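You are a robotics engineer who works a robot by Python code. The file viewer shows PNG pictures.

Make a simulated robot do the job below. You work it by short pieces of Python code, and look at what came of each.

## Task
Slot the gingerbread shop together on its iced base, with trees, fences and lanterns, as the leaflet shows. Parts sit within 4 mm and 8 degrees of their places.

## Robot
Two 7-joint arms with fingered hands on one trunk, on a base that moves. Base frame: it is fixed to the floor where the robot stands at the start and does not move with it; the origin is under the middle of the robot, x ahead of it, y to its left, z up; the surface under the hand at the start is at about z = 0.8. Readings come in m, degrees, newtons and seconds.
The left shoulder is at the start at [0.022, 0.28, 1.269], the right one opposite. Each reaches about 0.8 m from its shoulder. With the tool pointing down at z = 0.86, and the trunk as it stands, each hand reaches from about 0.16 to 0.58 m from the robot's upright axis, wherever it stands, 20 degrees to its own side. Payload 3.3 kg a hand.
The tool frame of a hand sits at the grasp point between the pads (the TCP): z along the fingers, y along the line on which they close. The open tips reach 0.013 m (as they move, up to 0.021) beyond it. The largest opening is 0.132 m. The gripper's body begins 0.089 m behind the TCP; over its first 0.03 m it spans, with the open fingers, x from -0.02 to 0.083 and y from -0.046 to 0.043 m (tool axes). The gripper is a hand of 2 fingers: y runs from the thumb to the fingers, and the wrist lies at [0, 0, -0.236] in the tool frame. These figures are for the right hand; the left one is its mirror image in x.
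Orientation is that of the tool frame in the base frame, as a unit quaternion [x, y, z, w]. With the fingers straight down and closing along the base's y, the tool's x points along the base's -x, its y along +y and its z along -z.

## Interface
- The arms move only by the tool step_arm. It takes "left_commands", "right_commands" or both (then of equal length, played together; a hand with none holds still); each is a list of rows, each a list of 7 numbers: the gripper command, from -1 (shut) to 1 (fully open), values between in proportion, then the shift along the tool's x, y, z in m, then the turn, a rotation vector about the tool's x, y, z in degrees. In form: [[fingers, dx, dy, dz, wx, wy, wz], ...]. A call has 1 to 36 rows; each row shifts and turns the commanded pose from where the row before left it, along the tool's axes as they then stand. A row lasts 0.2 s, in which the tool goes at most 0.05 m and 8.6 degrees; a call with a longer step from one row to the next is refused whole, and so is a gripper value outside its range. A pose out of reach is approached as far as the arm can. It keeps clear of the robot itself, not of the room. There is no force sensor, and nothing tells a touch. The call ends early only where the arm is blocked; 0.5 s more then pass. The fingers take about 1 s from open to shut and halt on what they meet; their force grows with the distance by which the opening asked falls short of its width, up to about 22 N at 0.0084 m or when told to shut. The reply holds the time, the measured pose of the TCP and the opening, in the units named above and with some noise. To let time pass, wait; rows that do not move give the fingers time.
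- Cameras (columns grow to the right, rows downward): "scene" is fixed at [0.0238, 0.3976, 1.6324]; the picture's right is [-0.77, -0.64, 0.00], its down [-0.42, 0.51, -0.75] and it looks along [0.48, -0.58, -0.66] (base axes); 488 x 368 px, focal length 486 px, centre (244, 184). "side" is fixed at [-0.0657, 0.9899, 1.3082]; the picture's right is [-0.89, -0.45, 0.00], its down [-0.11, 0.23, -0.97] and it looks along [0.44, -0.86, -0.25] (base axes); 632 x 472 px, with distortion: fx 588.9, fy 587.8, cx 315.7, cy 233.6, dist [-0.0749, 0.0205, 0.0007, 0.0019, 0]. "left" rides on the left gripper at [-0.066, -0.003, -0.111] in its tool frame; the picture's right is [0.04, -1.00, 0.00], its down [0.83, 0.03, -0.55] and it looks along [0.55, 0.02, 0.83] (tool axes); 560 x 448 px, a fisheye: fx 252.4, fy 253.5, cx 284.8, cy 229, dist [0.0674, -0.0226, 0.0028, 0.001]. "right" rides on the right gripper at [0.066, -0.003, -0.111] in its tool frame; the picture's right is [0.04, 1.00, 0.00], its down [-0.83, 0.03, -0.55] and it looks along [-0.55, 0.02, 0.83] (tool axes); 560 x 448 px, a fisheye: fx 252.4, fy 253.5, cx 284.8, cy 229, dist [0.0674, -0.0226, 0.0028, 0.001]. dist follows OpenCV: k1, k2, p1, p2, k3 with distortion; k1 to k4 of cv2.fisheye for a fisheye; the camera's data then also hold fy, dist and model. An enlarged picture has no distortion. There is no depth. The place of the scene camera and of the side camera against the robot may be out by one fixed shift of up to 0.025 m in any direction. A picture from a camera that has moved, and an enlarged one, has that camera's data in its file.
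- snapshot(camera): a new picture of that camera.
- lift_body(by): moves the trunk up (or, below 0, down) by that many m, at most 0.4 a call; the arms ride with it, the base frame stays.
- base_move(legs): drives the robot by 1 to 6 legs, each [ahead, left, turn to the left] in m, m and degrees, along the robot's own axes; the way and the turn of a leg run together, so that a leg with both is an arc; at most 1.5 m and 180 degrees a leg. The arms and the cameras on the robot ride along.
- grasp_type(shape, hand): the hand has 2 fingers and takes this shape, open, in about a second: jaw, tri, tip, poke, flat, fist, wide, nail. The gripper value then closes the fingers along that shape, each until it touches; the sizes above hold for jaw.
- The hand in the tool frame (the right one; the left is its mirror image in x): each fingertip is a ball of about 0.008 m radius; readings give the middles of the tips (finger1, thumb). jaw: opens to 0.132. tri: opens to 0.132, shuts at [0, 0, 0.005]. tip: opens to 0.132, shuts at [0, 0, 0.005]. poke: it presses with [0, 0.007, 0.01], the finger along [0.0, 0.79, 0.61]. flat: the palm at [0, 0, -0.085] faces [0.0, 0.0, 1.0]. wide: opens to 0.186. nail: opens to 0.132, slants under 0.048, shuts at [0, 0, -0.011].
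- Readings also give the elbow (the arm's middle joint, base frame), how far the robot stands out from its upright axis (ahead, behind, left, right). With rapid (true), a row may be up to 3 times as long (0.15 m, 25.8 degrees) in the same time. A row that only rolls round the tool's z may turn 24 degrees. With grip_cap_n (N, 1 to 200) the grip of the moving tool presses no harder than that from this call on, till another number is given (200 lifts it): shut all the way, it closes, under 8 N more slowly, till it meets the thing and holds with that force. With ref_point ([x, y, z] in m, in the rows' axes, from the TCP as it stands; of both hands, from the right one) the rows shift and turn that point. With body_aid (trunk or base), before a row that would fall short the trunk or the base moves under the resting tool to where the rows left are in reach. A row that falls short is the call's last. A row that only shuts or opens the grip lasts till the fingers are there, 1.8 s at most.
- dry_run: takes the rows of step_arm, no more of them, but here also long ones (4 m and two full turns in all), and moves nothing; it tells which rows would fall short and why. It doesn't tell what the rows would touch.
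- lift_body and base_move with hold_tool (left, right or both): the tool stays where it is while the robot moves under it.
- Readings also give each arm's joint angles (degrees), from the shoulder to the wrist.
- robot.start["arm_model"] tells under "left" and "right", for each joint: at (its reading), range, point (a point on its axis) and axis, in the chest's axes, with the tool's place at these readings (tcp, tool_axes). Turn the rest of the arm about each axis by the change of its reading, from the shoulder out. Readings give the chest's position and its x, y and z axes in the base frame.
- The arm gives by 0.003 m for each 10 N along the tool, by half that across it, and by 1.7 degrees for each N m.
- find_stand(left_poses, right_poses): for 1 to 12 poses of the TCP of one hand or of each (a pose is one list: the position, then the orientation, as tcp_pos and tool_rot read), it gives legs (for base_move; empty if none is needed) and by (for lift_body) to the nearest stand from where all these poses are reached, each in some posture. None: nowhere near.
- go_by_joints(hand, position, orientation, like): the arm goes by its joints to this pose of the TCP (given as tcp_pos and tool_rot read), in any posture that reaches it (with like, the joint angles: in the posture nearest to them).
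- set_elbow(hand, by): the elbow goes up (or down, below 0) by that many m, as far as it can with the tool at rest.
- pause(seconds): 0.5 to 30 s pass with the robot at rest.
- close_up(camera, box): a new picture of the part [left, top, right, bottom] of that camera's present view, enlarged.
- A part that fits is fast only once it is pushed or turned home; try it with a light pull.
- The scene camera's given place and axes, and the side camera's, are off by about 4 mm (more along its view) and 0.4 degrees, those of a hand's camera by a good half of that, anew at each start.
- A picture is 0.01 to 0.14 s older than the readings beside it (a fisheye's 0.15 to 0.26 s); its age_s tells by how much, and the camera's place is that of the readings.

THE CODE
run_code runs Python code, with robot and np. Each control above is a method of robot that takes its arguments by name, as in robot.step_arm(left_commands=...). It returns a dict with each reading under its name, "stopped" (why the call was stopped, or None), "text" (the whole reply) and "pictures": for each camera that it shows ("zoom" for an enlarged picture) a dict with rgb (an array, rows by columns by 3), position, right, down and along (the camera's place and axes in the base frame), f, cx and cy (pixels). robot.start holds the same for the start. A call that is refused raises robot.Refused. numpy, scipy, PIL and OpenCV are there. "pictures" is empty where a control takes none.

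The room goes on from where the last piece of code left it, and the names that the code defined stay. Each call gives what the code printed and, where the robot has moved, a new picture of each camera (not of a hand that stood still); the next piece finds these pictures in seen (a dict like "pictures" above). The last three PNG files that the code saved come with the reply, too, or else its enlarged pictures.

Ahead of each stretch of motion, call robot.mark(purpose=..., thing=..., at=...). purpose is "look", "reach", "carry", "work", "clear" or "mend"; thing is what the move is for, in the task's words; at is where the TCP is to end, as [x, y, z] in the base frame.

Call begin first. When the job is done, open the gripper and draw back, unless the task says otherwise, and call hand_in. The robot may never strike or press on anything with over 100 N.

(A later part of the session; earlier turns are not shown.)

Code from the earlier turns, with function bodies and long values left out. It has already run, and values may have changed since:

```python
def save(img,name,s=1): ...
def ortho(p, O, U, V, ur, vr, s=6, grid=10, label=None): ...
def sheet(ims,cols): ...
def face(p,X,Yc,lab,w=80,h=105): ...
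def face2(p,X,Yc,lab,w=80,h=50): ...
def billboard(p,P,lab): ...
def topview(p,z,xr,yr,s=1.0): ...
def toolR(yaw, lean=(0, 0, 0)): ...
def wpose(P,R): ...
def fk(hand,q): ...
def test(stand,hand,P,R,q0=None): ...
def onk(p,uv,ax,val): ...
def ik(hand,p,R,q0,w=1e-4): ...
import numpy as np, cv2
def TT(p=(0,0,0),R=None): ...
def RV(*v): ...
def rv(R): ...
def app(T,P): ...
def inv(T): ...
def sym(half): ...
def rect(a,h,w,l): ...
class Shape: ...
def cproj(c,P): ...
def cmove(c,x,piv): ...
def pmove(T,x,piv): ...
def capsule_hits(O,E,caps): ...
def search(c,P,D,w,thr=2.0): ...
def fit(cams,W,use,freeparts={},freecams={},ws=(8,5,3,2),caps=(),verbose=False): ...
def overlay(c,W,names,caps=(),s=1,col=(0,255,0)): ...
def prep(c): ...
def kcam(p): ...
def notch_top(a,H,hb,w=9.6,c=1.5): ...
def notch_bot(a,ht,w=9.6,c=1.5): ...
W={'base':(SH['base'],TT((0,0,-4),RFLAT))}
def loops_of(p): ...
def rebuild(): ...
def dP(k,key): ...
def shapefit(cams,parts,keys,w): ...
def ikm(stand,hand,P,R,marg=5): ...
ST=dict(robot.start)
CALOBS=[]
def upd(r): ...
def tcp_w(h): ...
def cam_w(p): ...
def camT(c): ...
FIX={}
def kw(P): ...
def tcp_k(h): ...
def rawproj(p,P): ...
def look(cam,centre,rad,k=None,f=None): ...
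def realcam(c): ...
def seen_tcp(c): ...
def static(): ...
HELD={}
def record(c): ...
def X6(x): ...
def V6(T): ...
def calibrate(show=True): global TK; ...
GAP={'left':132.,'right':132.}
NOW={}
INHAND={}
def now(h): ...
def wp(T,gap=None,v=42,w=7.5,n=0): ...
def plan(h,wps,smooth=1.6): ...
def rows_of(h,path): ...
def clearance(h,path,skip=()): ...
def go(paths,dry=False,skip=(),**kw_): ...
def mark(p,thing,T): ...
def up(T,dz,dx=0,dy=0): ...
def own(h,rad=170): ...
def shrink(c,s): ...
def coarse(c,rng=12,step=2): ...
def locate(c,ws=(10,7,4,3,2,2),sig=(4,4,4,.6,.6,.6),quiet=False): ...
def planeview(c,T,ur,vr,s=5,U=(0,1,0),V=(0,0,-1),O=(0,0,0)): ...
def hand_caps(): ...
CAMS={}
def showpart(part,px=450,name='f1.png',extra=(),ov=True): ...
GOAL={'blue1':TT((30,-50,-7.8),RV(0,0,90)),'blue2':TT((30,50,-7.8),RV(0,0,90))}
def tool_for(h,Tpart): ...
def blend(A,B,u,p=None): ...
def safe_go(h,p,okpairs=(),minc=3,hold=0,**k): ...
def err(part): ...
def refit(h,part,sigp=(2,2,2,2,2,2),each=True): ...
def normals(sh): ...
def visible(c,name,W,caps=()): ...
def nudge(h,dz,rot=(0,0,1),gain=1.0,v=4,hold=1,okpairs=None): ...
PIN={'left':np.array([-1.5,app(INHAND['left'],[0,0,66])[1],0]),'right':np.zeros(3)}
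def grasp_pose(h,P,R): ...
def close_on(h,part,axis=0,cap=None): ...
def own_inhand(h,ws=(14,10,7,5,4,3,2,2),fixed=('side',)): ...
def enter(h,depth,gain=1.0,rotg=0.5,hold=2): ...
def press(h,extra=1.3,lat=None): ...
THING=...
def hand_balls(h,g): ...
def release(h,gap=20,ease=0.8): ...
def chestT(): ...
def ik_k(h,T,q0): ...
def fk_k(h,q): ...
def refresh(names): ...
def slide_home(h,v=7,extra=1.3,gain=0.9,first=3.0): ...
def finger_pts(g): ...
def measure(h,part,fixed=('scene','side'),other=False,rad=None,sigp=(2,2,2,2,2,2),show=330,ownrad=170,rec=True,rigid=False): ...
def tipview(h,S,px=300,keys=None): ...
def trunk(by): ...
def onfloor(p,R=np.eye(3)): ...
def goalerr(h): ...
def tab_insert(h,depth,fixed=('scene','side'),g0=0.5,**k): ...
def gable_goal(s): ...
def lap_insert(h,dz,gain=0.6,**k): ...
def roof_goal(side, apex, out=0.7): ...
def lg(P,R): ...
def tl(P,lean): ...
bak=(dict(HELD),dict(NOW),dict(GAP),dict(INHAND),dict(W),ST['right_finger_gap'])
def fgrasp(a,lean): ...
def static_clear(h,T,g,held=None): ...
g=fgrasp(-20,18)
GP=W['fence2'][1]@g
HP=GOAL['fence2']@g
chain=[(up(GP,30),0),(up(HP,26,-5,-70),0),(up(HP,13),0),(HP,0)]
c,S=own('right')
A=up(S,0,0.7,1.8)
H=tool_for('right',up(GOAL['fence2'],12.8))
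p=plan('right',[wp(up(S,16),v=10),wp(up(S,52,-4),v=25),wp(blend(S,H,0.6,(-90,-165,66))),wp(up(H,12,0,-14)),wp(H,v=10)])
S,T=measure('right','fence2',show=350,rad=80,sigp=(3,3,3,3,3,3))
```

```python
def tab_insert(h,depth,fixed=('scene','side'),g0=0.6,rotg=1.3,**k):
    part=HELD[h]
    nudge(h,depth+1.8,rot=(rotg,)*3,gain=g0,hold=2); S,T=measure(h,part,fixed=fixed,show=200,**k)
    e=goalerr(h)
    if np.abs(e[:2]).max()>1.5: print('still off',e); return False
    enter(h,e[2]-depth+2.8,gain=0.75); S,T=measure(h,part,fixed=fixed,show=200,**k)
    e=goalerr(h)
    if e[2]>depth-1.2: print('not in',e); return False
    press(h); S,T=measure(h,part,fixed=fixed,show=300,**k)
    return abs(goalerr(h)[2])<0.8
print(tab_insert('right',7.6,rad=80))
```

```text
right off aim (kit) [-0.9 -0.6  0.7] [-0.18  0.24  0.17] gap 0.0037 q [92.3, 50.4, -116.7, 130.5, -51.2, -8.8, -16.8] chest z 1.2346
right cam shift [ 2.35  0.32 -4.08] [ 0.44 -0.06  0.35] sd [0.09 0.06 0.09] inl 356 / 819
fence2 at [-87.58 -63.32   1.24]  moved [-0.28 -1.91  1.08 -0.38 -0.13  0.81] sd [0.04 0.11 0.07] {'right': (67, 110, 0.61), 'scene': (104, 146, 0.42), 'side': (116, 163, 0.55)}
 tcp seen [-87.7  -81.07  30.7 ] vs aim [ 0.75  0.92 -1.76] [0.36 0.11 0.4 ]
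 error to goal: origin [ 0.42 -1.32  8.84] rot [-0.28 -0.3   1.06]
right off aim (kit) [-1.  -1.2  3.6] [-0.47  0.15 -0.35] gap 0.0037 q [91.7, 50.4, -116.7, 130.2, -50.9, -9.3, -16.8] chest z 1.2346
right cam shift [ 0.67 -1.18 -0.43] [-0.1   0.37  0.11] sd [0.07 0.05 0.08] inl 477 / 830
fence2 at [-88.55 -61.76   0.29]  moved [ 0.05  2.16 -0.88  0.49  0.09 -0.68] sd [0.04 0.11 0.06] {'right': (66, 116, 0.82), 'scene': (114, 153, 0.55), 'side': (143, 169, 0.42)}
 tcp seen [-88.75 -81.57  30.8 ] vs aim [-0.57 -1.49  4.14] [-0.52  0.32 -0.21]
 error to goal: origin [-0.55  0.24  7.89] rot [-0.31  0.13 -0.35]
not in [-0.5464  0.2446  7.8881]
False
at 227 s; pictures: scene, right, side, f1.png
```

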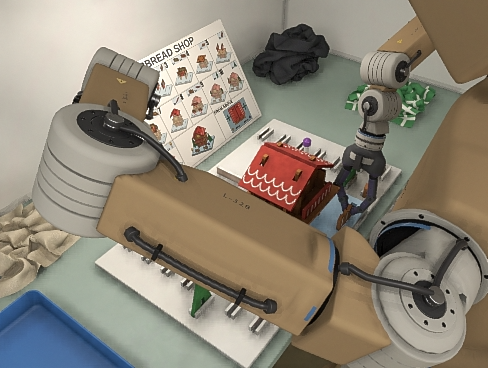

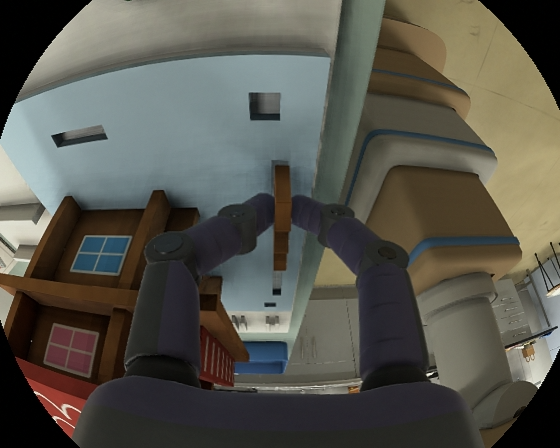

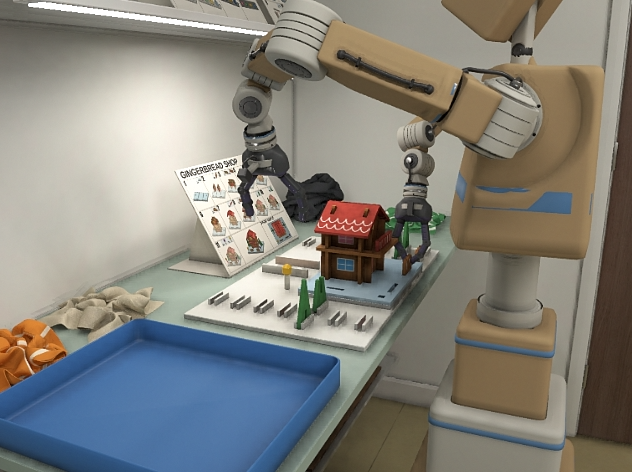

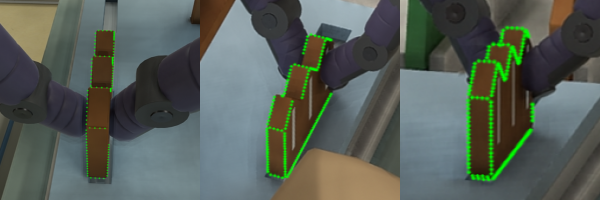

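```python
del CALOBS[-1:]
caps=hand_caps(); T0=W['fence2']
for ks in(['scene','side'],):
    W['fence2']=T0; o,st=fit({k:CAMS[k] for k in ks},W,['fence2'],{'fence2':(2,2,2,2,2,2)},{},ws=(5,3,2,2),caps=caps); print(ks,np.round(V6(W['fence2'][1]),2),np.round(o['fence2'][1],2),st)
c=CAMS['right']; c['ws']=1; c['wt']=1
o,st=fit({'c':c},W,static(),{},{'c':(2,2,2,.5,.5,.5)},ws=(8,5,4,3,2,2),caps=caps); print(o,{k[1]:v[:2] for k,v in st.items()})
im=overlay(c,W,static()+['fence2'],caps); save(im[100:1500,100:1500],'f1.png',0.8)
```

```text
['scene', 'side'] [-88.64 -62.03  -0.15   0.04   0.23  -0.55] [0.08 0.22 0.16 0.27 0.21 0.13] {('scene', 'fence2'): (149, 124, 0.5127477860406354), ('side', 'fence2'): (165, 148, 0.28455669495934416)}
{'c': (array([-0.1662, -0.0734, -0.5425,  0.092 , -0.111 , -0.005 ]), array([0.0801, 0.0484, 0.0809, 0.0223, 0.0326, 0.0189]))} {'base': (394, 260), 'blue2': (26, 22), 'door': (116, 35), 'blue1': (6, 2), 'gableL': (31, 9), 'treeAR': (21, 11), 'rail': (32, 21), 'back': (3, 2), 'floor': (205, 109)}
at 227 s; pictures: f1.png
```

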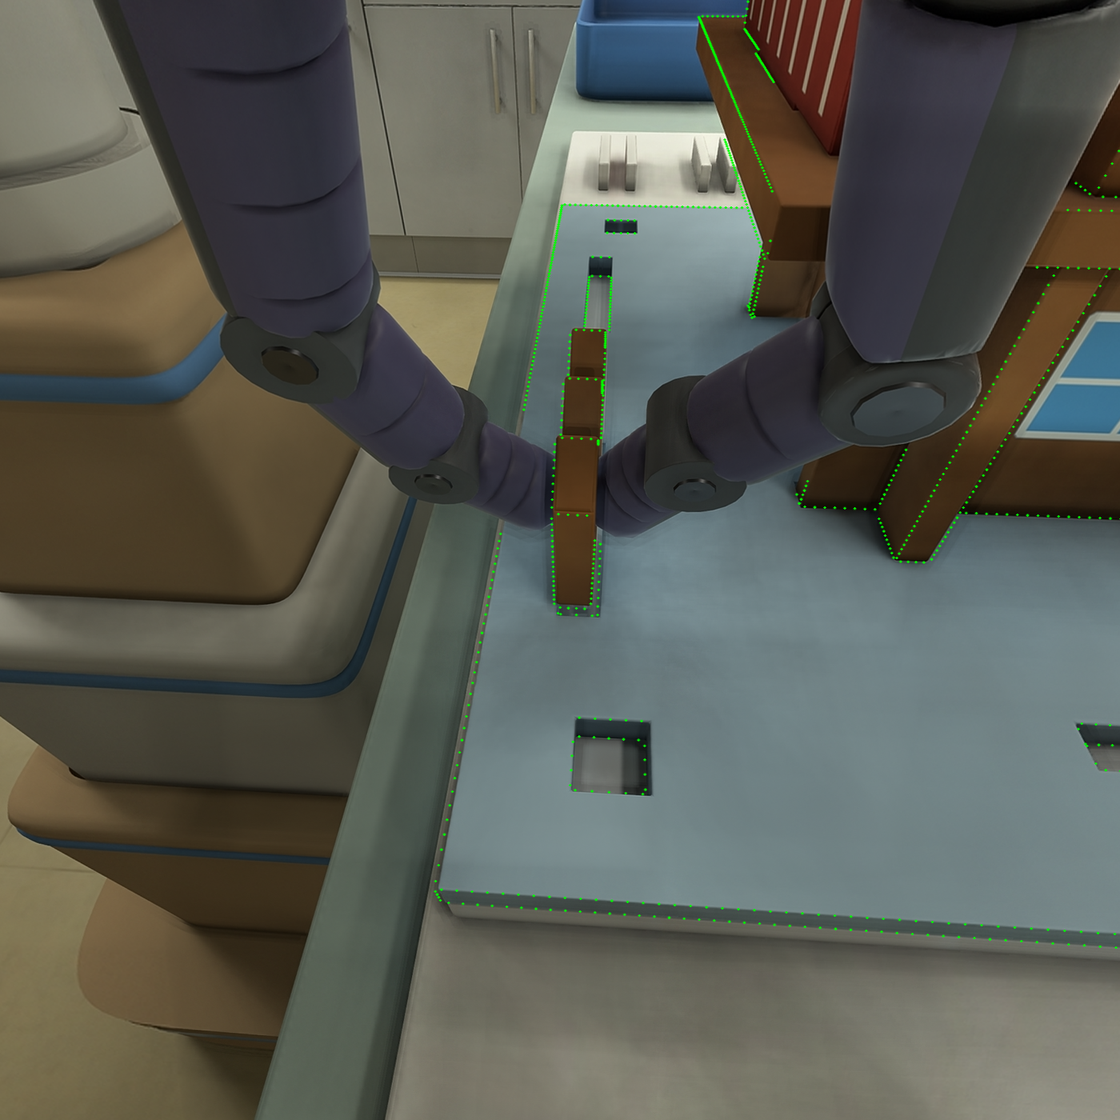

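```python
_m=measure if '_m' not in globals() else _m
def measure(h,part,show=300,**k):
    S,T=_m(h,part,show=60,**k); c=CAMS[h]; caps=hand_caps(); keep=HELD.get(h)
    use={q:[part] for q in CAMS}; use[h]=[n for n in static() if n!=part]+[part]
    if len(CAMS)>1:
        o,st=fit({q:v for q,v in CAMS.items() if q in FIX},W,[part],{part:(1,1,1,1,1,1)},{},ws=(5,3,2,2),caps=caps); a=W[part][1][:3,3].copy()
        W[part]=(W[part][0],T)
        o,st=fit(CAMS,W,use,{part:(1,1,1,1,1,1)},{h:(1.5,1.5,1.5,.3,.3,.3)},ws=(5,4,3,2,2),caps=caps)
        T=W[part][1]; S=seen_tcp(c); NOW[h]=S
        if keep==part: INHAND[h]=inv(S)@T
        print('  joint',np.round(T[:3,3],2),'fixed only',np.round(a,2),'own inl',sum(v[1] for q,v in st.items() if q[0]==h),'/',sum(v[0] for q,v in st.items() if q[0]==h))
        if keep==part and part in GOAL and np.linalg.norm(T[:2,3]-GOAL[part][:2,3])<40: err(part)
    showpart(part,show); return S,T
mark('mend',THING['fence2'],tool_for('right',GOAL['fence2']))
a=W['fence2'][1][:3,3]; A=TT(a+[0.65,0,4.3],RV(0,0,0.45))@TT(-a)@now('right')
r=go({'right':[(up(now('right'),2.5),0),(A,0),(A,0),(A,0)]})
NOW['right']=up(A,-3.3)
S,T=measure('right','fence2',rad=80,show=300,rec=False)
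```

```text
right off aim (kit) [-1.9 -0.2 -1.6] [-0.04 -0.08 -0.56] gap 0.0038 q [92.2, 50.4, -116.5, 130.6, -51.3, -8.9, -16.2] chest z 1.2346
right cam shift [2.33 0.59 1.56] [-0.2   0.27  0.19] sd [0.07 0.06 0.11] inl 419 / 859
fence2 at [-88.18 -61.67   2.75]  moved [ 0.11  0.42 -0.54  0.06 -0.03 -0.03] sd [0.04 0.1  0.06] {'right': (86, 113, 0.42), 'scene': (126, 142, 0.48), 'side': (150, 168, 0.32)}
 tcp seen [-88.49 -81.77  33.9 ] vs aim [-0.54 -0.2   2.1 ] [-0.28  0.04 -0.48]
 error to goal: origin [-0.18  0.33 10.35] rot [-0.54  0.13 -0.41]
  joint [-88.17 -61.99   2.43] fixed only [-88.11 -61.88   2.46] own inl 578 / 964
 error to goal: origin [-0.17  0.01 10.03] rot [-0.37  0.16 -0.46]
at 228 s; pictures: scene, side, f1.png
```

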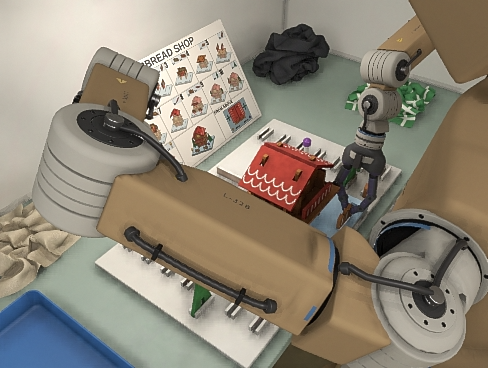

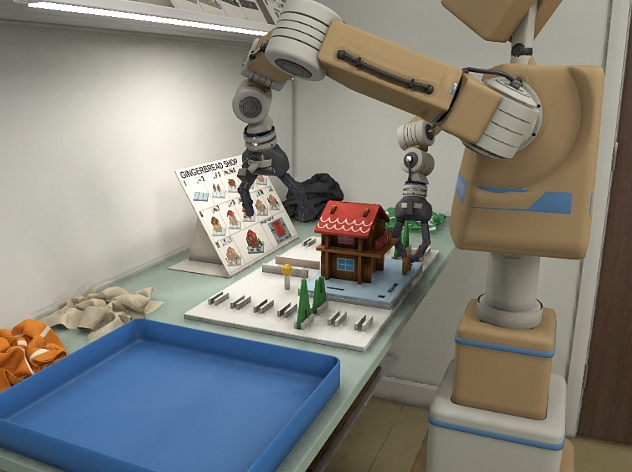

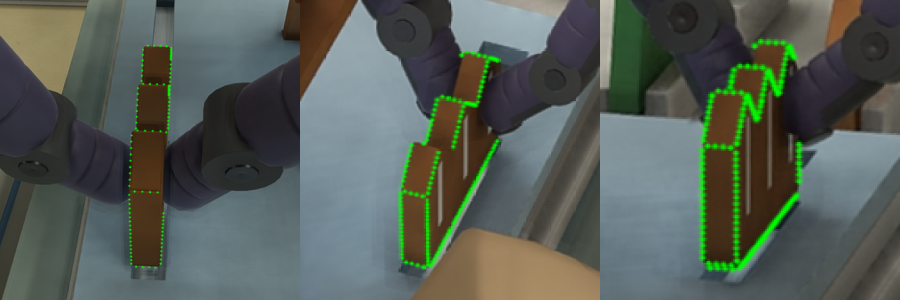

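```python
mark('work',THING['fence2'],tool_for('right',GOAL['fence2']))
a=W['fence2'][1][:3,3]; A=TT(a+[0.3,0,-0.6],RV(0,0,0.35))@TT(-a)@now('right')
r=go({'right':[(A,0),(up(A,-1.3),0),(up(A,-2.8),0),(up(A,-4.4),0),(up(A,-4.4),0),(up(A,-4.4),0)]})
S,T=measure('right','fence2',rad=80,show=200,rec=False)
if goalerr('right')[2]<6.4:
    press('right'); S,T=measure('right','fence2',rad=80,show=300,rec=False)
```

```text
right off aim (kit) [ 0.9 -0.6 -0.5] [-0.46 -0.5   0.08] gap 0.0038 q [91.3, 49.7, -116.7, 129.7, -51.1, -9.7, -17.1] chest z 1.2346
right cam shift [ 0.33 -0.38 -0.11] [0.03 0.3  0.1 ] sd [0.06 0.05 0.08] inl 485 / 829
fence2 at [-87.45 -61.53  -3.11]  moved [-0.27  0.53 -0.58 -0.11 -0.28  0.3 ] sd [0.05 0.13 0.07] {'right': (59, 117, 0.83), 'scene': (81, 105, 0.72), 'side': (104, 121, 0.39)}
 tcp seen [-87.64 -81.22  27.97] vs aim [0.58 0.15 0.16] [-0.36 -0.15  0.2 ]
 error to goal: origin [0.55 0.47 4.49] rot [-0.84 -0.27  0.38]
  joint [-87.57 -61.64  -3.22] fixed only [-87.65 -62.03  -3.63] own inl 624 / 970
 error to goal: origin [0.43 0.36 4.38] rot [-0.85 -0.2   0.05]
right off aim (kit) [ 0.7  0.3 -0.3] [-0.18  0.08  0.01] gap 0.0036 q [90.3, 49.6, -116.9, 129.1, -50.5, -10.2, -18.1] chest z 1.2346
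right cam shift [ 0.25 -0.23 -0.27] [0.13 0.08 0.17] sd [0.07 0.04 0.07] inl 510 / 808
fence2 at [-87.83 -61.72  -7.9 ]  moved [-0.01 -0.22  0.52  0.66  0.27  0.02] sd [0.05 0.12 0.07] {'right': (95, 111, 0.41), 'scene': (80, 97, 0.6), 'side': (98, 107, 0.29)}
 tcp seen [-88.13 -81.22  22.49] vs aim [0.12 0.44 0.76] [-0.01  0.01  0.08]
 error to goal: origin [ 0.17  0.28 -0.3 ] rot [-0.2   0.08  0.15]
  joint [-87.99 -61.63  -7.87] fixed only [-88.1  -61.85  -8.09] own inl 607 / 931
 error to goal: origin [ 0.01  0.37 -0.27] rot [-0.18  0.17  0.05]
at 231 s; pictures: scene, right, side, f1.png
```

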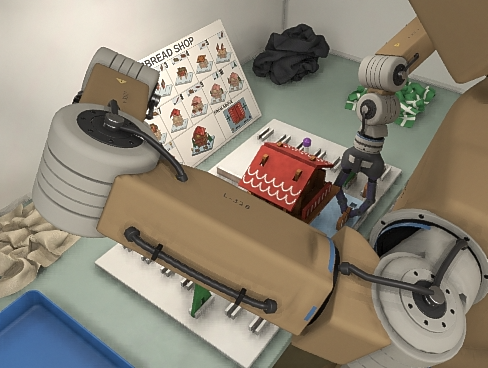

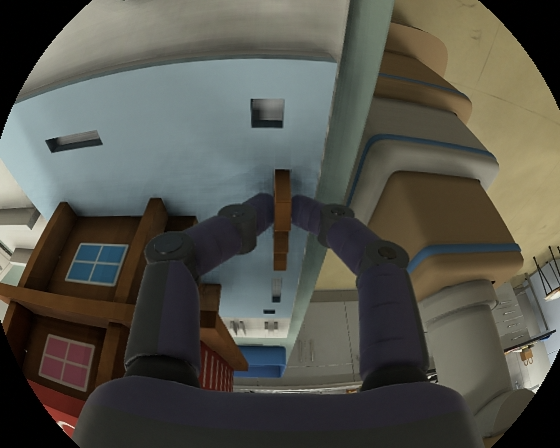

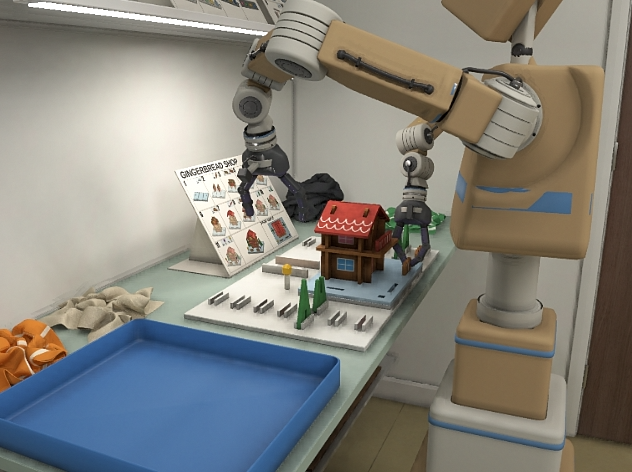

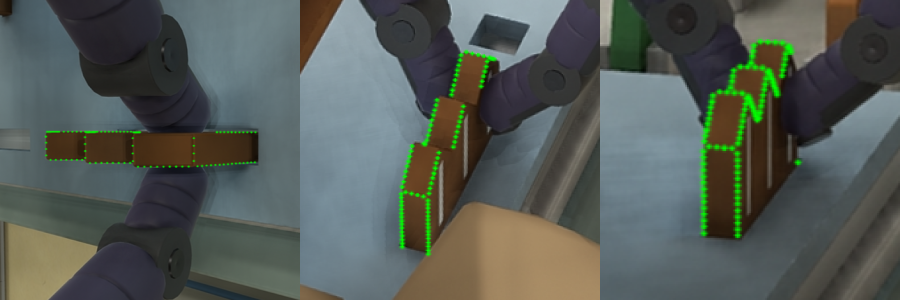

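```python
A=release('right',gap=19)
g=lg((0,0,23.5),toolR(0))@TT(-PIN['right']*[0,0.5,0]); GP=W['fence1'][1]@g; HP=GOAL['fence1']@g
p=plan('right',[wp(up(A,34,0,-16),v=18),wp(blend(A,GP,0.35,(-86,-160,68)),gap=30),wp(up(GP,48),gap=76),wp(GP,v=14,gap=76)])
chain=[(up(GP,56),60),(up(HP,46,0,-150),60),(up(HP,46,0,-40),60),(up(HP,13),60),(HP,60)]
print(robot.dry_run(right_commands=rows_of('right',p+chain))['text'],len(p))
mark('reach',THING['fence1'],GP)
r=safe_go('right',p,hold=2)
c,S=own('right'); NOW['right']=S
print([np.round(app(inv(W['fence1'][1])@S,np.array(t)*1000),1) for t in ST['right_fingertips']])
CAMS.clear(); CAMS['right']=c; CAMS['side']=look('side',S[:3,3],100)
save(tipview('right',S,200),'f1.png')
```

```text
right off aim (kit) [ 0.3 -0.5 -2.4] [-0.09 -0.02 -0.01] gap 0.0192 q [90.3, 49.7, -116.9, 129.2, -50.5, -10.4, -18.0] chest z 1.2346
every row is in reach
right fingertips at the last pose, as now bent (base frame): [[0.333, -0.185, 0.845], [0.336, -0.22, 0.846]] 20
22 rows; near {('hand', 'base'): (6.7, 19), ('hand', 'fence2'): (4.6, 0), ('hand', 'floor'): (10.5, 0), ('hand', 'fence1'): (7.4, 18), ('hand', 'h_fence2'): (6.5, 19)}
right off aim (kit) [-0.4 -0.6  0.2] [ 0.05 -0.02  0.42] gap 0.0748 q [94.9, 56.1, -121.0, 127.6, -65.9, -14.6, 67.3] chest z 1.2313
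right cam shift [-0.64  0.62  1.65] [ 0.07 -0.02  0.05] sd [0.08 0.08 0.08] inl 440 / 647
EH [-1.28  0.75 -3.94 -0.11  0.08 -0.2 ] [ 0.96  0.6   3.22  0.09  0.05 -0.08] TK [-1.52 -1.92 -1.85  0.02 -0.02 -0.04] last res [ 0.45  0.43 -1.6  -0.02  0.08 -0.01]
seen tcp [ -80.98 -210.6    11.52] vs aim [ 1.05 -0.82  0.74] [-0.04  0.09  0.33]
[array([ 1.5, 44.8, 23.8]), array([  1.6, -46.6,  24.4])]
at 236 s; pictures: scene, right, side, f1.png
```

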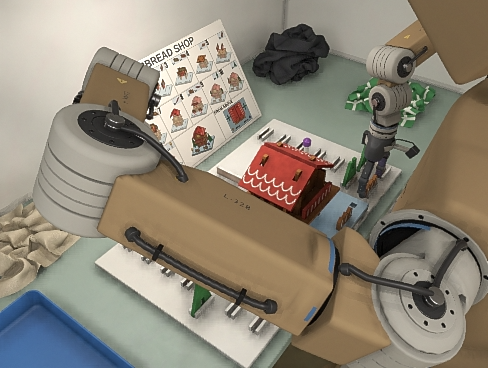

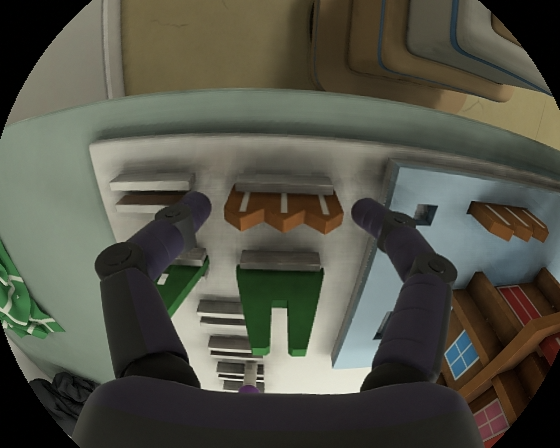

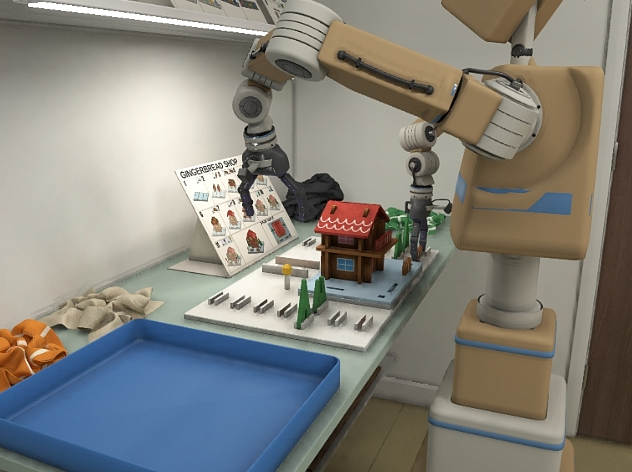

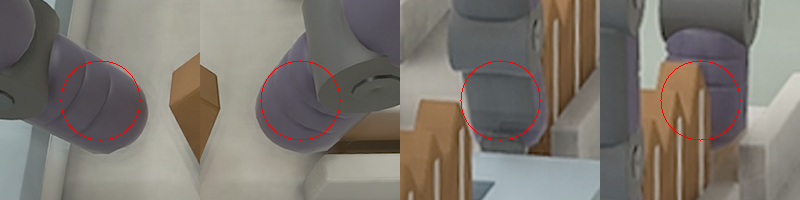

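```python
A=up(S,0,-0.6,0.7)
r=go({'right':[(A,68),(A,0)]}); HELD['right']='fence1'; INHAND['right']=inv(A)@W['fence1'][1]; print(ST['right_fingertips'])
S,T=measure('right','fence1',show=200,rad=70,sigp=(1.5,1.5,1,2,3,2),rec=False); print(np.round(rv(T[:3,:3]),2))
H=tool_for('right',up(GOAL['fence1'],12.8))
p=plan('right',[wp(up(S,16),v=10),wp(up(S,56,-3,10),v=25),wp(blend(S,H,0.3,(-88,-130,72))),wp(blend(S,H,0.8,(-88,20,70))),wp(up(H,14)),wp(H,v=10)])
mark('carry',THING['fence1'],tool_for('right',GOAL['fence1']))
r=safe_go('right',p,hold=2)
S,T=measure('right','fence1',show=300,rad=80,sigp=(3,3,3,3,3,3),fixed=('side',),other=True,rec=False)
```

```text
right off aim (kit) [-1.  -0.4 -0.2] [ 0.1  -0.1   0.08] gap 0.054 q [94.9, 56.2, -121.0, 127.6, -65.9, -14.6, 67.3] chest z 1.2313
[[0.0003, 0.0341, 0.0045], [0.0006, -0.0356, 0.0031]]
right cam shift [-0.97  1.21  0.94] [ 0.04 -0.13 -0.  ] sd [0.11 0.12 0.08] inl 364 / 483
fence1 at [ -81.84 -211.52  -17.63]  moved [-0.15 -1.61  0.36  0.59  0.18 -0.14] sd [0.08 0.07 0.1 ] {'right': (64, 132, 0.98), 'scene': (49, 51, 0.23), 'side': (25, 29, 0.26)}
 tcp seen [ -81.15 -210.08   11.25] vs aim [ 0.43 -0.18 -0.27] [-0.01 -0.15 -0.05]
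  joint [ -81.78 -211.61  -17.66] fixed only [ -81.78 -211.56  -17.36] own inl 394 / 615
[ 0.89  0.19 -0.08]
15 rows; near {('hand', 'h_fence1'): (7.6, 0), ('part', 'h_fence1'): (-5.0, 1), ('part', 'board'): (1.0, 0), ('part', 'fence2'): (9.5, 8), ('part', 'base'): (5.3, 14)}
right off aim (kit) [-0.3  1.4  0.6] [ 0.27  0.01 -0.32] gap 0.0539 q [95.8, -3.6, -112.5, 111.4, -67.4, -3.7, 113.1] chest z 1.2373
right cam shift [ 4.2   2.47 -1.99] [0.26 0.41 0.24] sd [0.08 0.06 0.09] inl 349 / 884
left cam shift [-1.46  0.93 -0.71] [-0.09 -0.01  0.1 ] sd [0.51 0.49 0.34] inl 449 / 583
fence1 at [-87.37  64.01   7.35]  moved [-2.13  0.1   3.38 -1.36 -0.15 -0.28] sd [0.06 0.08 0.1 ] {'right': (62, 167, 1.21), 'side': (81, 99, 0.36), 'left': (14, 14, 0.59)}
 tcp seen [-84.54  66.04  32.85] vs aim [ 2.86  2.15 -1.21] [0.46 0.3  0.07]
 error to goal: origin [ 0.63  2.01 14.95] rot [-0.9   0.15 -0.19]
  joint [-87.49  63.57   7.04] fixed only [-87.44  64.06   7.1 ] own inl 406 / 1085
 error to goal: origin [ 0.51  1.57 14.64] rot [-0.91  0.14  0.05]
at 241 s; pictures: scene, right, side, f1.png
```

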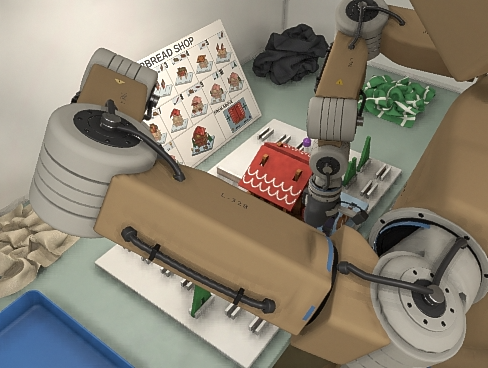

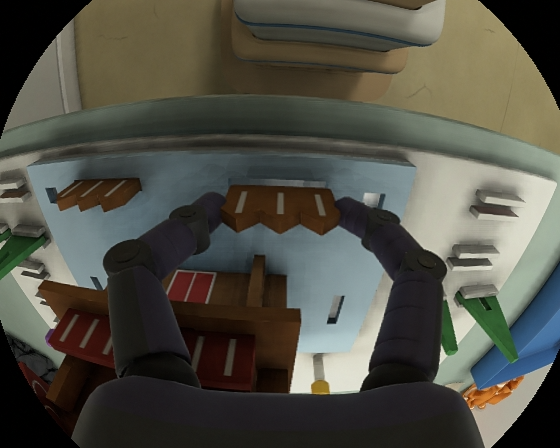

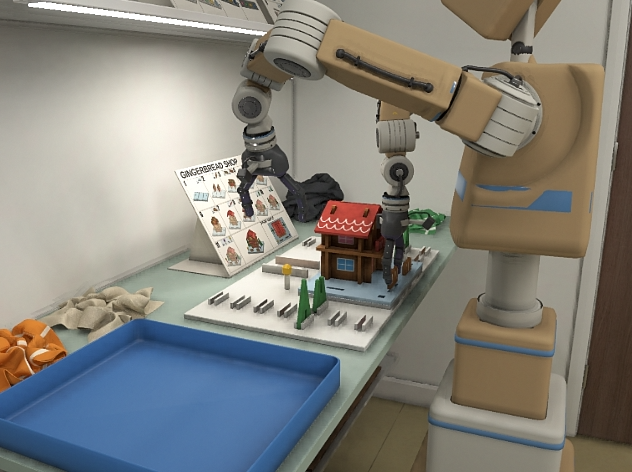

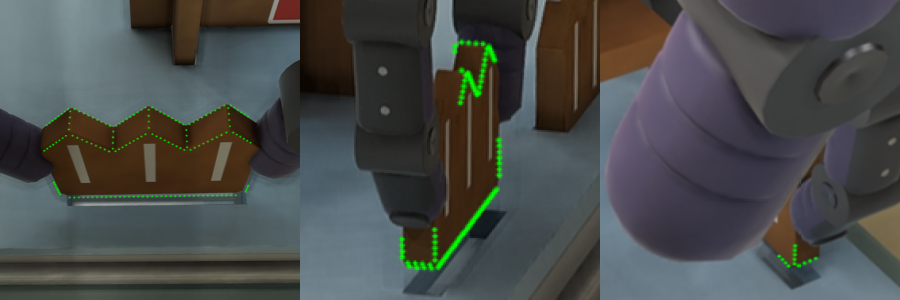

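```python
def locate(c,sig=(3,3,3,.4,.4,.4),quiet=False):
    p0=c['p'].copy(); R0_=c['R'].copy(); caps=hand_caps(); best=None; res=[]
    q=dict(c); cs=coarse(q,rng=4,step=1) 
    for st0,ws in((np.zeros(3),(10,7,4,3,2,2)),(cs,(7,4,3,2,2)),(np.zeros(3),(20,14,10,7,4,3,2,2)),(np.array([1.5,0,0]),(10,7,4,3,2,2)),(np.array([-1.5,0,0]),(10,7,4,3,2,2)),(np.array([0,0,1.5]),(10,7,4,3,2,2)),(np.array([0,0,-1.5]),(10,7,4,3,2,2))):
        q=dict(c); q['p']=p0+st0; q['R']=R0_; q['ws']=1; q['wt']=1
        out,stat=fit({'c':q},W,static(),{},{'c':sig},ws=ws,caps=caps)
        nv=sum(s[0] for s in stat.values()); ni=sum(s[1] for s in stat.values()); res.append(ni)
        if best is None or ni>best[0]: best=(ni,nv,q,out)
        if ni>0.75*nv and len(res)>=2: break
    ni,nv,q,out=best; c['p']=q['p']; c['R']=q['R']
    print(c['cam'],'cam shift',np.round(c['p']-p0,2),np.round(out['c'][0][3:],2),'inl',ni,'/',nv,res)
    return ni/max(nv,1)
S,T=measure('right','fence1',show=300,rad=80,sigp=(3,3,3,3,3,3),fixed=('side',),other=True,rec=False)
c=CAMS['right']; save(overlay(c,W,static()+['fence1'],hand_caps())[100:1500,100:1500],'f1.png',0.7)
```

```text
right cam shift [ 0.77  2.83 -0.41] [ 0.03 -0.01 -0.03] inl 623 / 959 [473, 623, 616, 430, 283, 353, 410]
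left cam shift [-1.69  0.61 -0.29] [-0.01 -0.03  0.13] inl 468 / 596 [464, 468]
fence1 at [-87.23  63.73   6.7 ]  moved [ 1.13 -0.04 -1.13  0.55 -1.09  0.43] sd [0.06 0.07 0.1 ] {'right': (108, 169, 0.66), 'side': (84, 104, 0.53), 'left': (9, 14, 0.39)}
 tcp seen [-87.15  65.65  34.9 ] vs aim [-1.37  0.11  0.78] [-0.23 -0.29 -0.32]
 error to goal: origin [ 0.77  1.73 14.3 ] rot [-0.59 -1.24  0.14]
  joint [-87.23  63.74   6.58] fixed only [-87.27  63.63   6.91] own inl 685 / 1131
 error to goal: origin [ 0.77  1.74 14.18] rot [-0.69 -1.21  0.09]
at 241 s; pictures: f1.png
```

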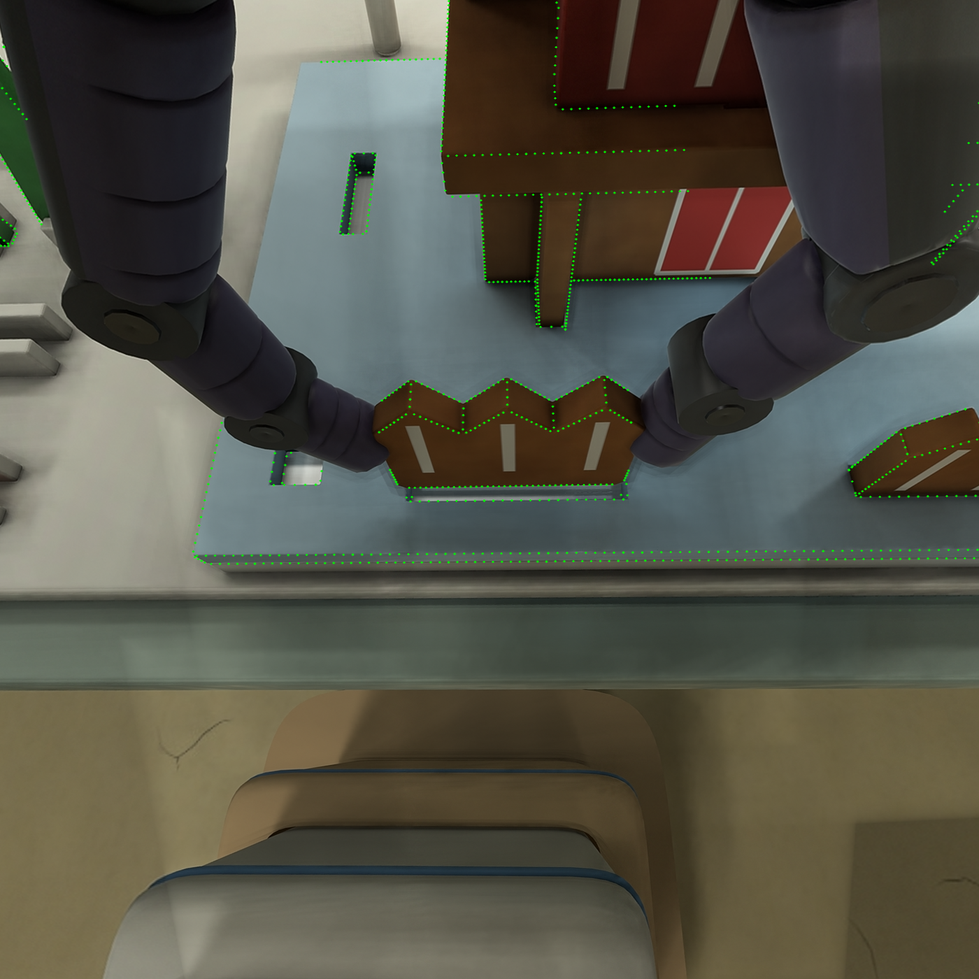

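```python
GOAL['fence1'][2,3]=-7.8
print(tab_insert('right',7.8,fixed=('side',),rad=80,rec=False,rotg=1.1,g0=0.7))
```

```text
right off aim (kit) [ 0.2 -1.9 -0.9] [-0.22  0.31  0.05] gap 0.0539 q [94.8, -2.8, -113.0, 110.5, -66.6, -3.5, 111.3] chest z 1.2373
right cam shift [ 0.46 -0.88 -0.27] [-0.02 -0.13  0.02] inl 654 / 943 [616, 649, 582, 587, 624, 617, 654]
fence1 at [-88.23  61.41   0.77]  moved [-0.25  0.01  0.12 -0.4   0.48 -0.38] sd [0.06 0.07 0.09] {'right': (79, 171, 1.13), 'side': (91, 111, 0.19)}
 tcp seen [-87.26  63.26  29.03] vs aim [-0.   -0.85 -1.16] [-0.26  0.1   0.08]
 error to goal: origin [-0.23 -0.59  8.57] rot [-0.81  0.3  -0.27]
  joint [-88.25  61.43   0.71] fixed only [-88.47  61.29   0.7 ] own inl 653 / 1124
 error to goal: origin [-0.25 -0.57  8.51] rot [-0.69  0.16 -0.13]
right off aim (kit) [-0.1  0.8 -0.4] [ 0.11  0.13 -0.31] gap 0.0539 q [94.3, -3.0, -113.4, 109.9, -66.3, -3.9, 110.9] chest z 1.2373
right cam shift [ 0.44  0.17 -0.47] [ 0.04 -0.06  0.02] inl 591 / 866 [556, 583, 557, 591, 558, 551, 577]
fence1 at [-87.8   62.11  -3.07]  moved [-0.15 -0.02  0.12  0.01  0.3   0.19] sd [0.07 0.07 0.11] {'right': (75, 132, 0.67), 'side': (50, 60, 0.28)}
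 tcp seen [-86.74  63.89  25.26] vs aim [ 0.58  0.26 -0.38] [ 0.01  0.11 -0.23]
 error to goal: origin [0.2  0.11 4.73] rot [-0.67  0.57 -0.11]
  joint [-87.81  62.12  -3.09] fixed only [-87.93  62.06  -3.03] own inl 556 / 1000
 error to goal: origin [0.19 0.12 4.71] rot [-0.6   0.52 -0.02]
right off aim (kit) [-1.6 -0.6  1.4] [ 0.16  0.03 -0.18] gap 0.0539 q [93.5, -3.0, -113.9, 109.7, -66.0, -4.7, 110.6] chest z 1.2373
right cam shift [-0.4   0.96 -0.12] [-0.14 -0.07  0.02] inl 589 / 852 [577, 578, 550, 583, 564, 588, 589]
fence1 at [-88.65  61.84  -8.02]  moved [-0.22  0.03  0.45  0.5  -0.87  0.22] sd [0.09 0.09 0.12] {'right': (86, 126, 0.39), 'side': (41, 48, 0.31)}
 tcp seen [-87.87  63.39  20.06] vs aim [-0.66 -0.2   0.61] [-0.06 -0.04 -0.08]
 error to goal: origin [-0.65 -0.16 -0.22] rot [-0.16 -0.39  0.12]
  joint [-88.61  61.81  -8.01] fixed only [-88.67  61.78  -7.84] own inl 584 / 989
 error to goal: origin [-0.61 -0.19 -0.21] rot [-0.18 -0.46  0.09]
True
at 245 s; pictures: scene, right, side, f1.png
```

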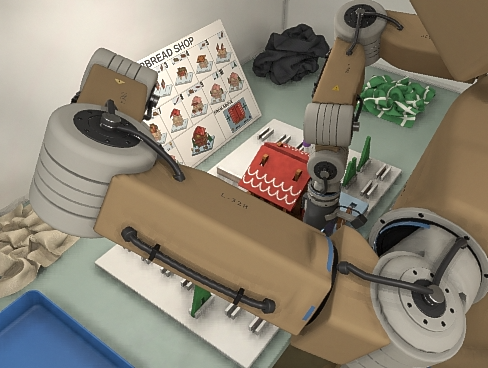

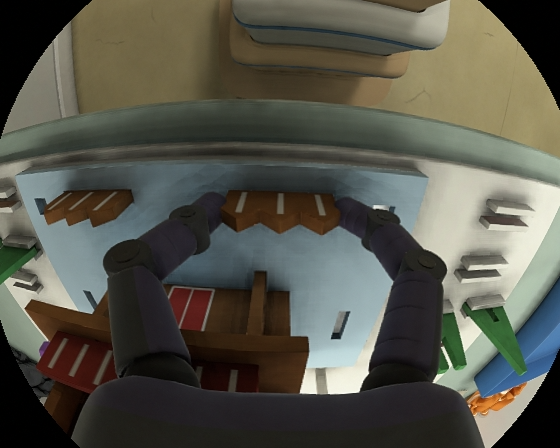

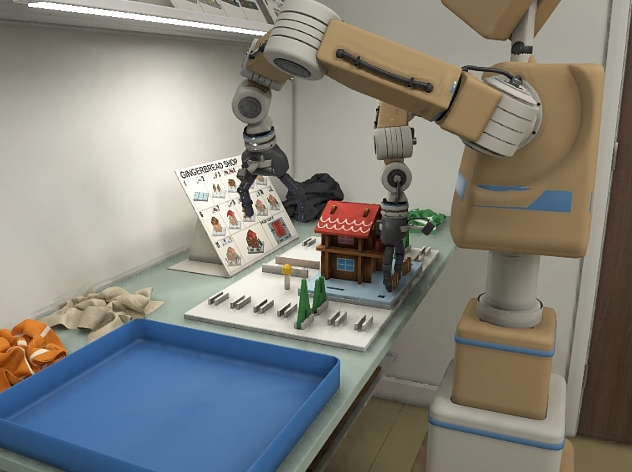

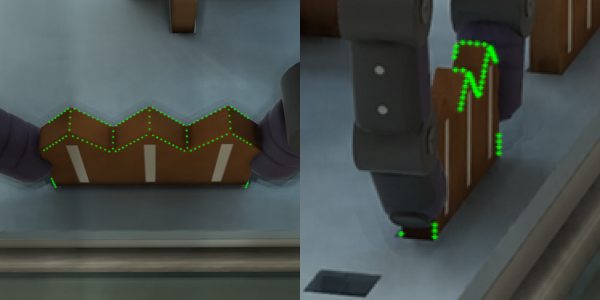

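```python
A=now('right'); HELD.pop('right'); mark('clear',THING['fence1'],up(A,45))
r=go({'right':[(up(A,0.6),56),(up(A,0.6),74)]}); NOW['right']=up(A,-0.2); A=now('right')
gR=lg((0,0,58),RV(0,-10,0)@toolR(0))@TT((-1.0,0.3,0)); GTR=W['treeAR'][1]@gR
gL=lg((0,0,58),RV(0,-10,0)@toolR(180))@TT((1.0,1.0,0)); GTL=W['treeAL'][1]@gL
pr=plan('right',[wp(up(A,46),v=20),wp(tl((-86,-100,80),0),gap=60),wp(tl((-62,-195,92),4),gap=54),wp(up(GTR,38),gap=52),wp(GTR,v=14)])
NOW['left']=tcp_k('left')
pl=plan('left',[wp(up(GTL,75,8,5),gap=52,v=20),wp(up(GTL,36),v=20),wp(GTL,v=14)])
print(clearance('right',pr),clearance('left',pl),len(pr),len(pl))
n=max(len(pl),len(pr))+2; pl+=[pl[-1]]*(n-len(pl)); pr+=[pr[-1]]*(n-len(pr))
HR=GOAL['treeAR']@gR; HL=GOAL['treeAL']@gL
d=robot.dry_run(left_commands=rows_of('left',pl+[(up(GTL,30),30),(up(HL,30,0,20),30),(HL,30)]),right_commands=rows_of('right',pr+[(up(GTR,30),30),(up(HR,30,0,-20),30),(HR,30)])); print(d['text'])
assert 'fall short' not in d['text'] and min(v[0] for v in {**clearance('right',pr),**clearance('left',pl)}.values())>3
mark('reach','lower halves of the trees',GTR)
r=go({'left':pl,'right':pr})
c,S=own('right'); NOW['right']=S
print([np.round(app(inv(W['treeAR'][1])@S,np.array(t)*1000),1) for t in ST['right_fingertips']])
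CAMS.clear(); CAMS['right']=c; CAMS['scene']=look('scene',S[:3,3],100)
save(tipview('right',S,200),'f1.png')
```

```text
right off aim (kit) [-0.4 -0.6 -0.2] [ 0.06  0.04 -0.14] gap 0.0744 q [93.5, -3.0, -113.9, 109.5, -66.0, -4.6, 110.5] chest z 1.2373
{('hand', 'base'): (10.0, 0), ('hand', 'fence1'): (5.3, 0), ('hand', 'treeAR'): (7.3, 13)} {('hand', 'treeAL'): (6.5, 18)} 14 19
every row is in reach
left fingertips at the last pose, as now bent (base frame): [[0.39, -0.146, 0.879], [0.506, -0.138, 0.879]]
right fingertips at the last pose, as now bent (base frame): [[0.419, -0.376, 0.879], [0.51, -0.371, 0.88]]
left off aim (kit) [ 0.2 -2.2 -0.6] [ 0.33  0.05 -0.03] gap 0.0526 q [99.4, 1.3, -114.6, 98.7, -66.0, -5.3, 96.7] chest z 1.2308
right off aim (kit) [-0.3 -1.4  0.6] [ 0.16 -0.06  0.13] gap 0.0533 q [104.3, 56.1, -123.4, 129.1, -64.1, -17.6, 68.3] chest z 1.2308
right cam shift [-1.02  1.73  0.08] [-0.02  0.06 -0.01] inl 511 / 830 [511, 498, 498, 330, 495, 464, 451]
EH [-1.3   0.74 -3.9  -0.11  0.08 -0.2 ] [ 1.    0.52  3.19  0.09  0.05 -0.09] TK [-1.55 -1.8  -1.82  0.02 -0.02 -0.05] last res [ 1.6  -0.54 -0.63  0.05 -0.01 -0.  ]
seen tcp [ -25.79 -210.85   46.81] vs aim [ 0.06 -1.04  0.82] [ 0.08 -0.06  0.04]
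[array([ 1. , 32.8, 58.9]), array([  0.8, -35.5,  58.8])]
at 251 s; pictures: scene, right, left, side, f1.png
```

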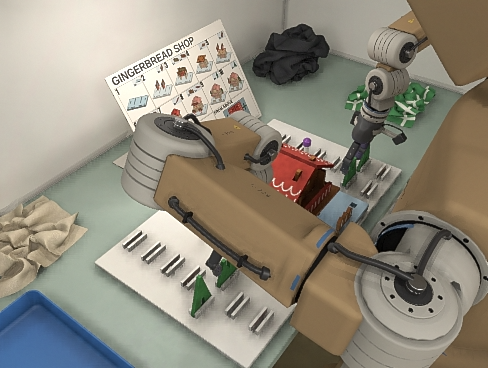

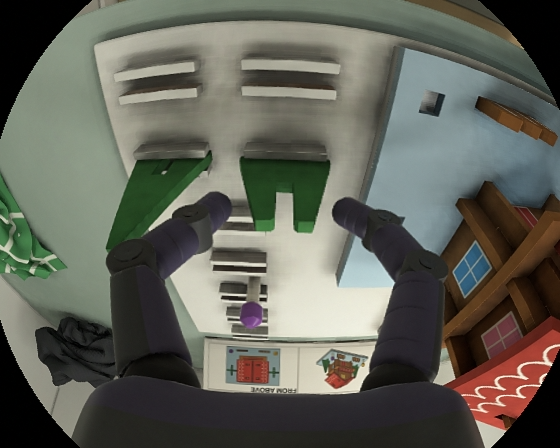

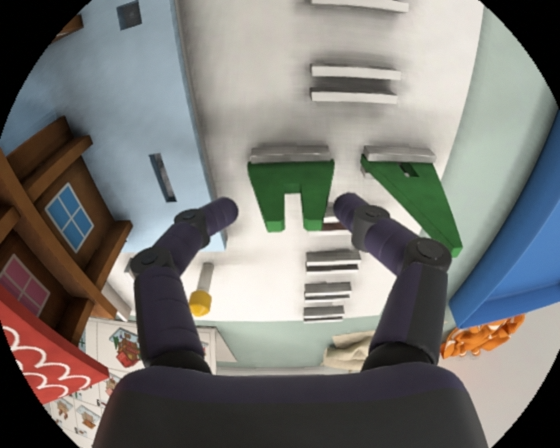

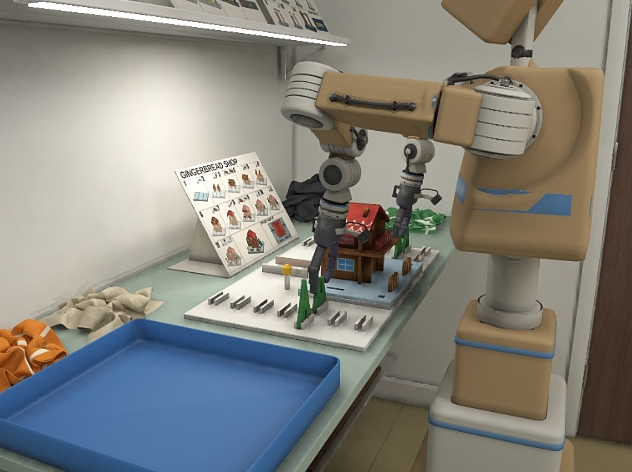

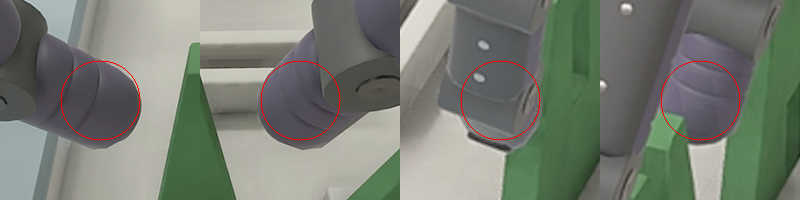

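```python
A=up(S,0,-0.4,1.2)
r=go({'right':[(A,44),(A,0)]}); HELD['right']='treeAR'; INHAND['right']=inv(A)@W['treeAR'][1]; print(ST['right_fingertips'])
S,T=measure('right','treeAR',show=200,rad=80,sigp=(1.5,1.5,1,2,3,2),fixed=('scene',),rec=False); print(np.round(rv(T[:3,:3]),2))
GOAL['treeAR']=TT((30,-118,-8.2),RV(0,0,90)); GOAL['treeAL']=TT((30,118,-8.2),RV(0,0,-90))
H=tool_for('right',up(GOAL['treeAR'],13.4))
p=plan('right',[wp(up(S,16),v=10),wp(up(S,38),v=20),wp(blend(S,H,0.75,(15,-165,86))),wp(up(H,12)),wp(H,v=10)])
mark('carry',THING['treeAR'],tool_for('right',GOAL['treeAR']))
r=safe_go('right',p,hold=2)
S,T=measure('right','treeAR',show=350,rad=80,sigp=(3,3,3,3,3,3),fixed=(),rec=False)
```

```text
right off aim (kit) [-0.4  1.  -1.3] [ 0.07 -0.12  0.09] gap 0.0313 q [104.1, 55.7, -123.3, 129.3, -64.2, -17.7, 68.8] chest z 1.2308
[[0.0003, 0.0233, 0.0048], [0.0, -0.0234, 0.0044]]
right cam shift [0.08 1.09 0.22] [-0.14 -0.04 -0.01] inl 498 / 755 [489, 489, 491, 489, 498, 487, 491]
treeAR at [ -26.12 -210.12  -16.85]  moved [-0.23 -0.01  0.18 -0.26  0.1   0.16] sd [0.09 0.14 0.16] {'right': (49, 85, 0.8), 'scene': (138, 151, 0.35)}
 tcp seen [ -26.15 -209.31   46.89] vs aim [0.04 0.33 0.08] [-0.02 -0.02  0.02]
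  joint [ -26.12 -210.12  -16.8 ] fixed only [ -25.83 -210.15  -16.66] own inl 481 / 834
[-0.45 -0.01  0.16]
20 rows; near {('part', 'h_treeAR'): (-5.6, 0), ('part', 'board'): (2.2, 0), ('part', 'base'): (5.3, 19)}
right off aim (kit) [0.4 1.8 0.2] [ 0.59 -0.04 -0.32] gap 0.0313 q [105.6, 39.3, -120.2, 107.3, -57.2, 9.0, -22.7] chest z 1.228
right cam shift [1.16 0.28 0.34] [-0.1   0.23  0.13] inl 607 / 838 [598, 573, 606, 605, 588, 607, 550]
treeAR at [  29.7  -116.6     3.66]  moved [ 0.14  0.04 -0.88 -0.08  0.14  0.03] sd [0.11 0.55 0.78] {'right': (82, 113, 0.36)}
 tcp seen [  29.39 -116.88   68.23] vs aim [-0.27  1.1  -0.66] [ 0.27  0.07 -0.08]
 error to goal: origin [-0.3   1.4  11.86] rot [ 0.19  0.21 -0.05]
at 256 s; pictures: scene, right, side, f1.png
```

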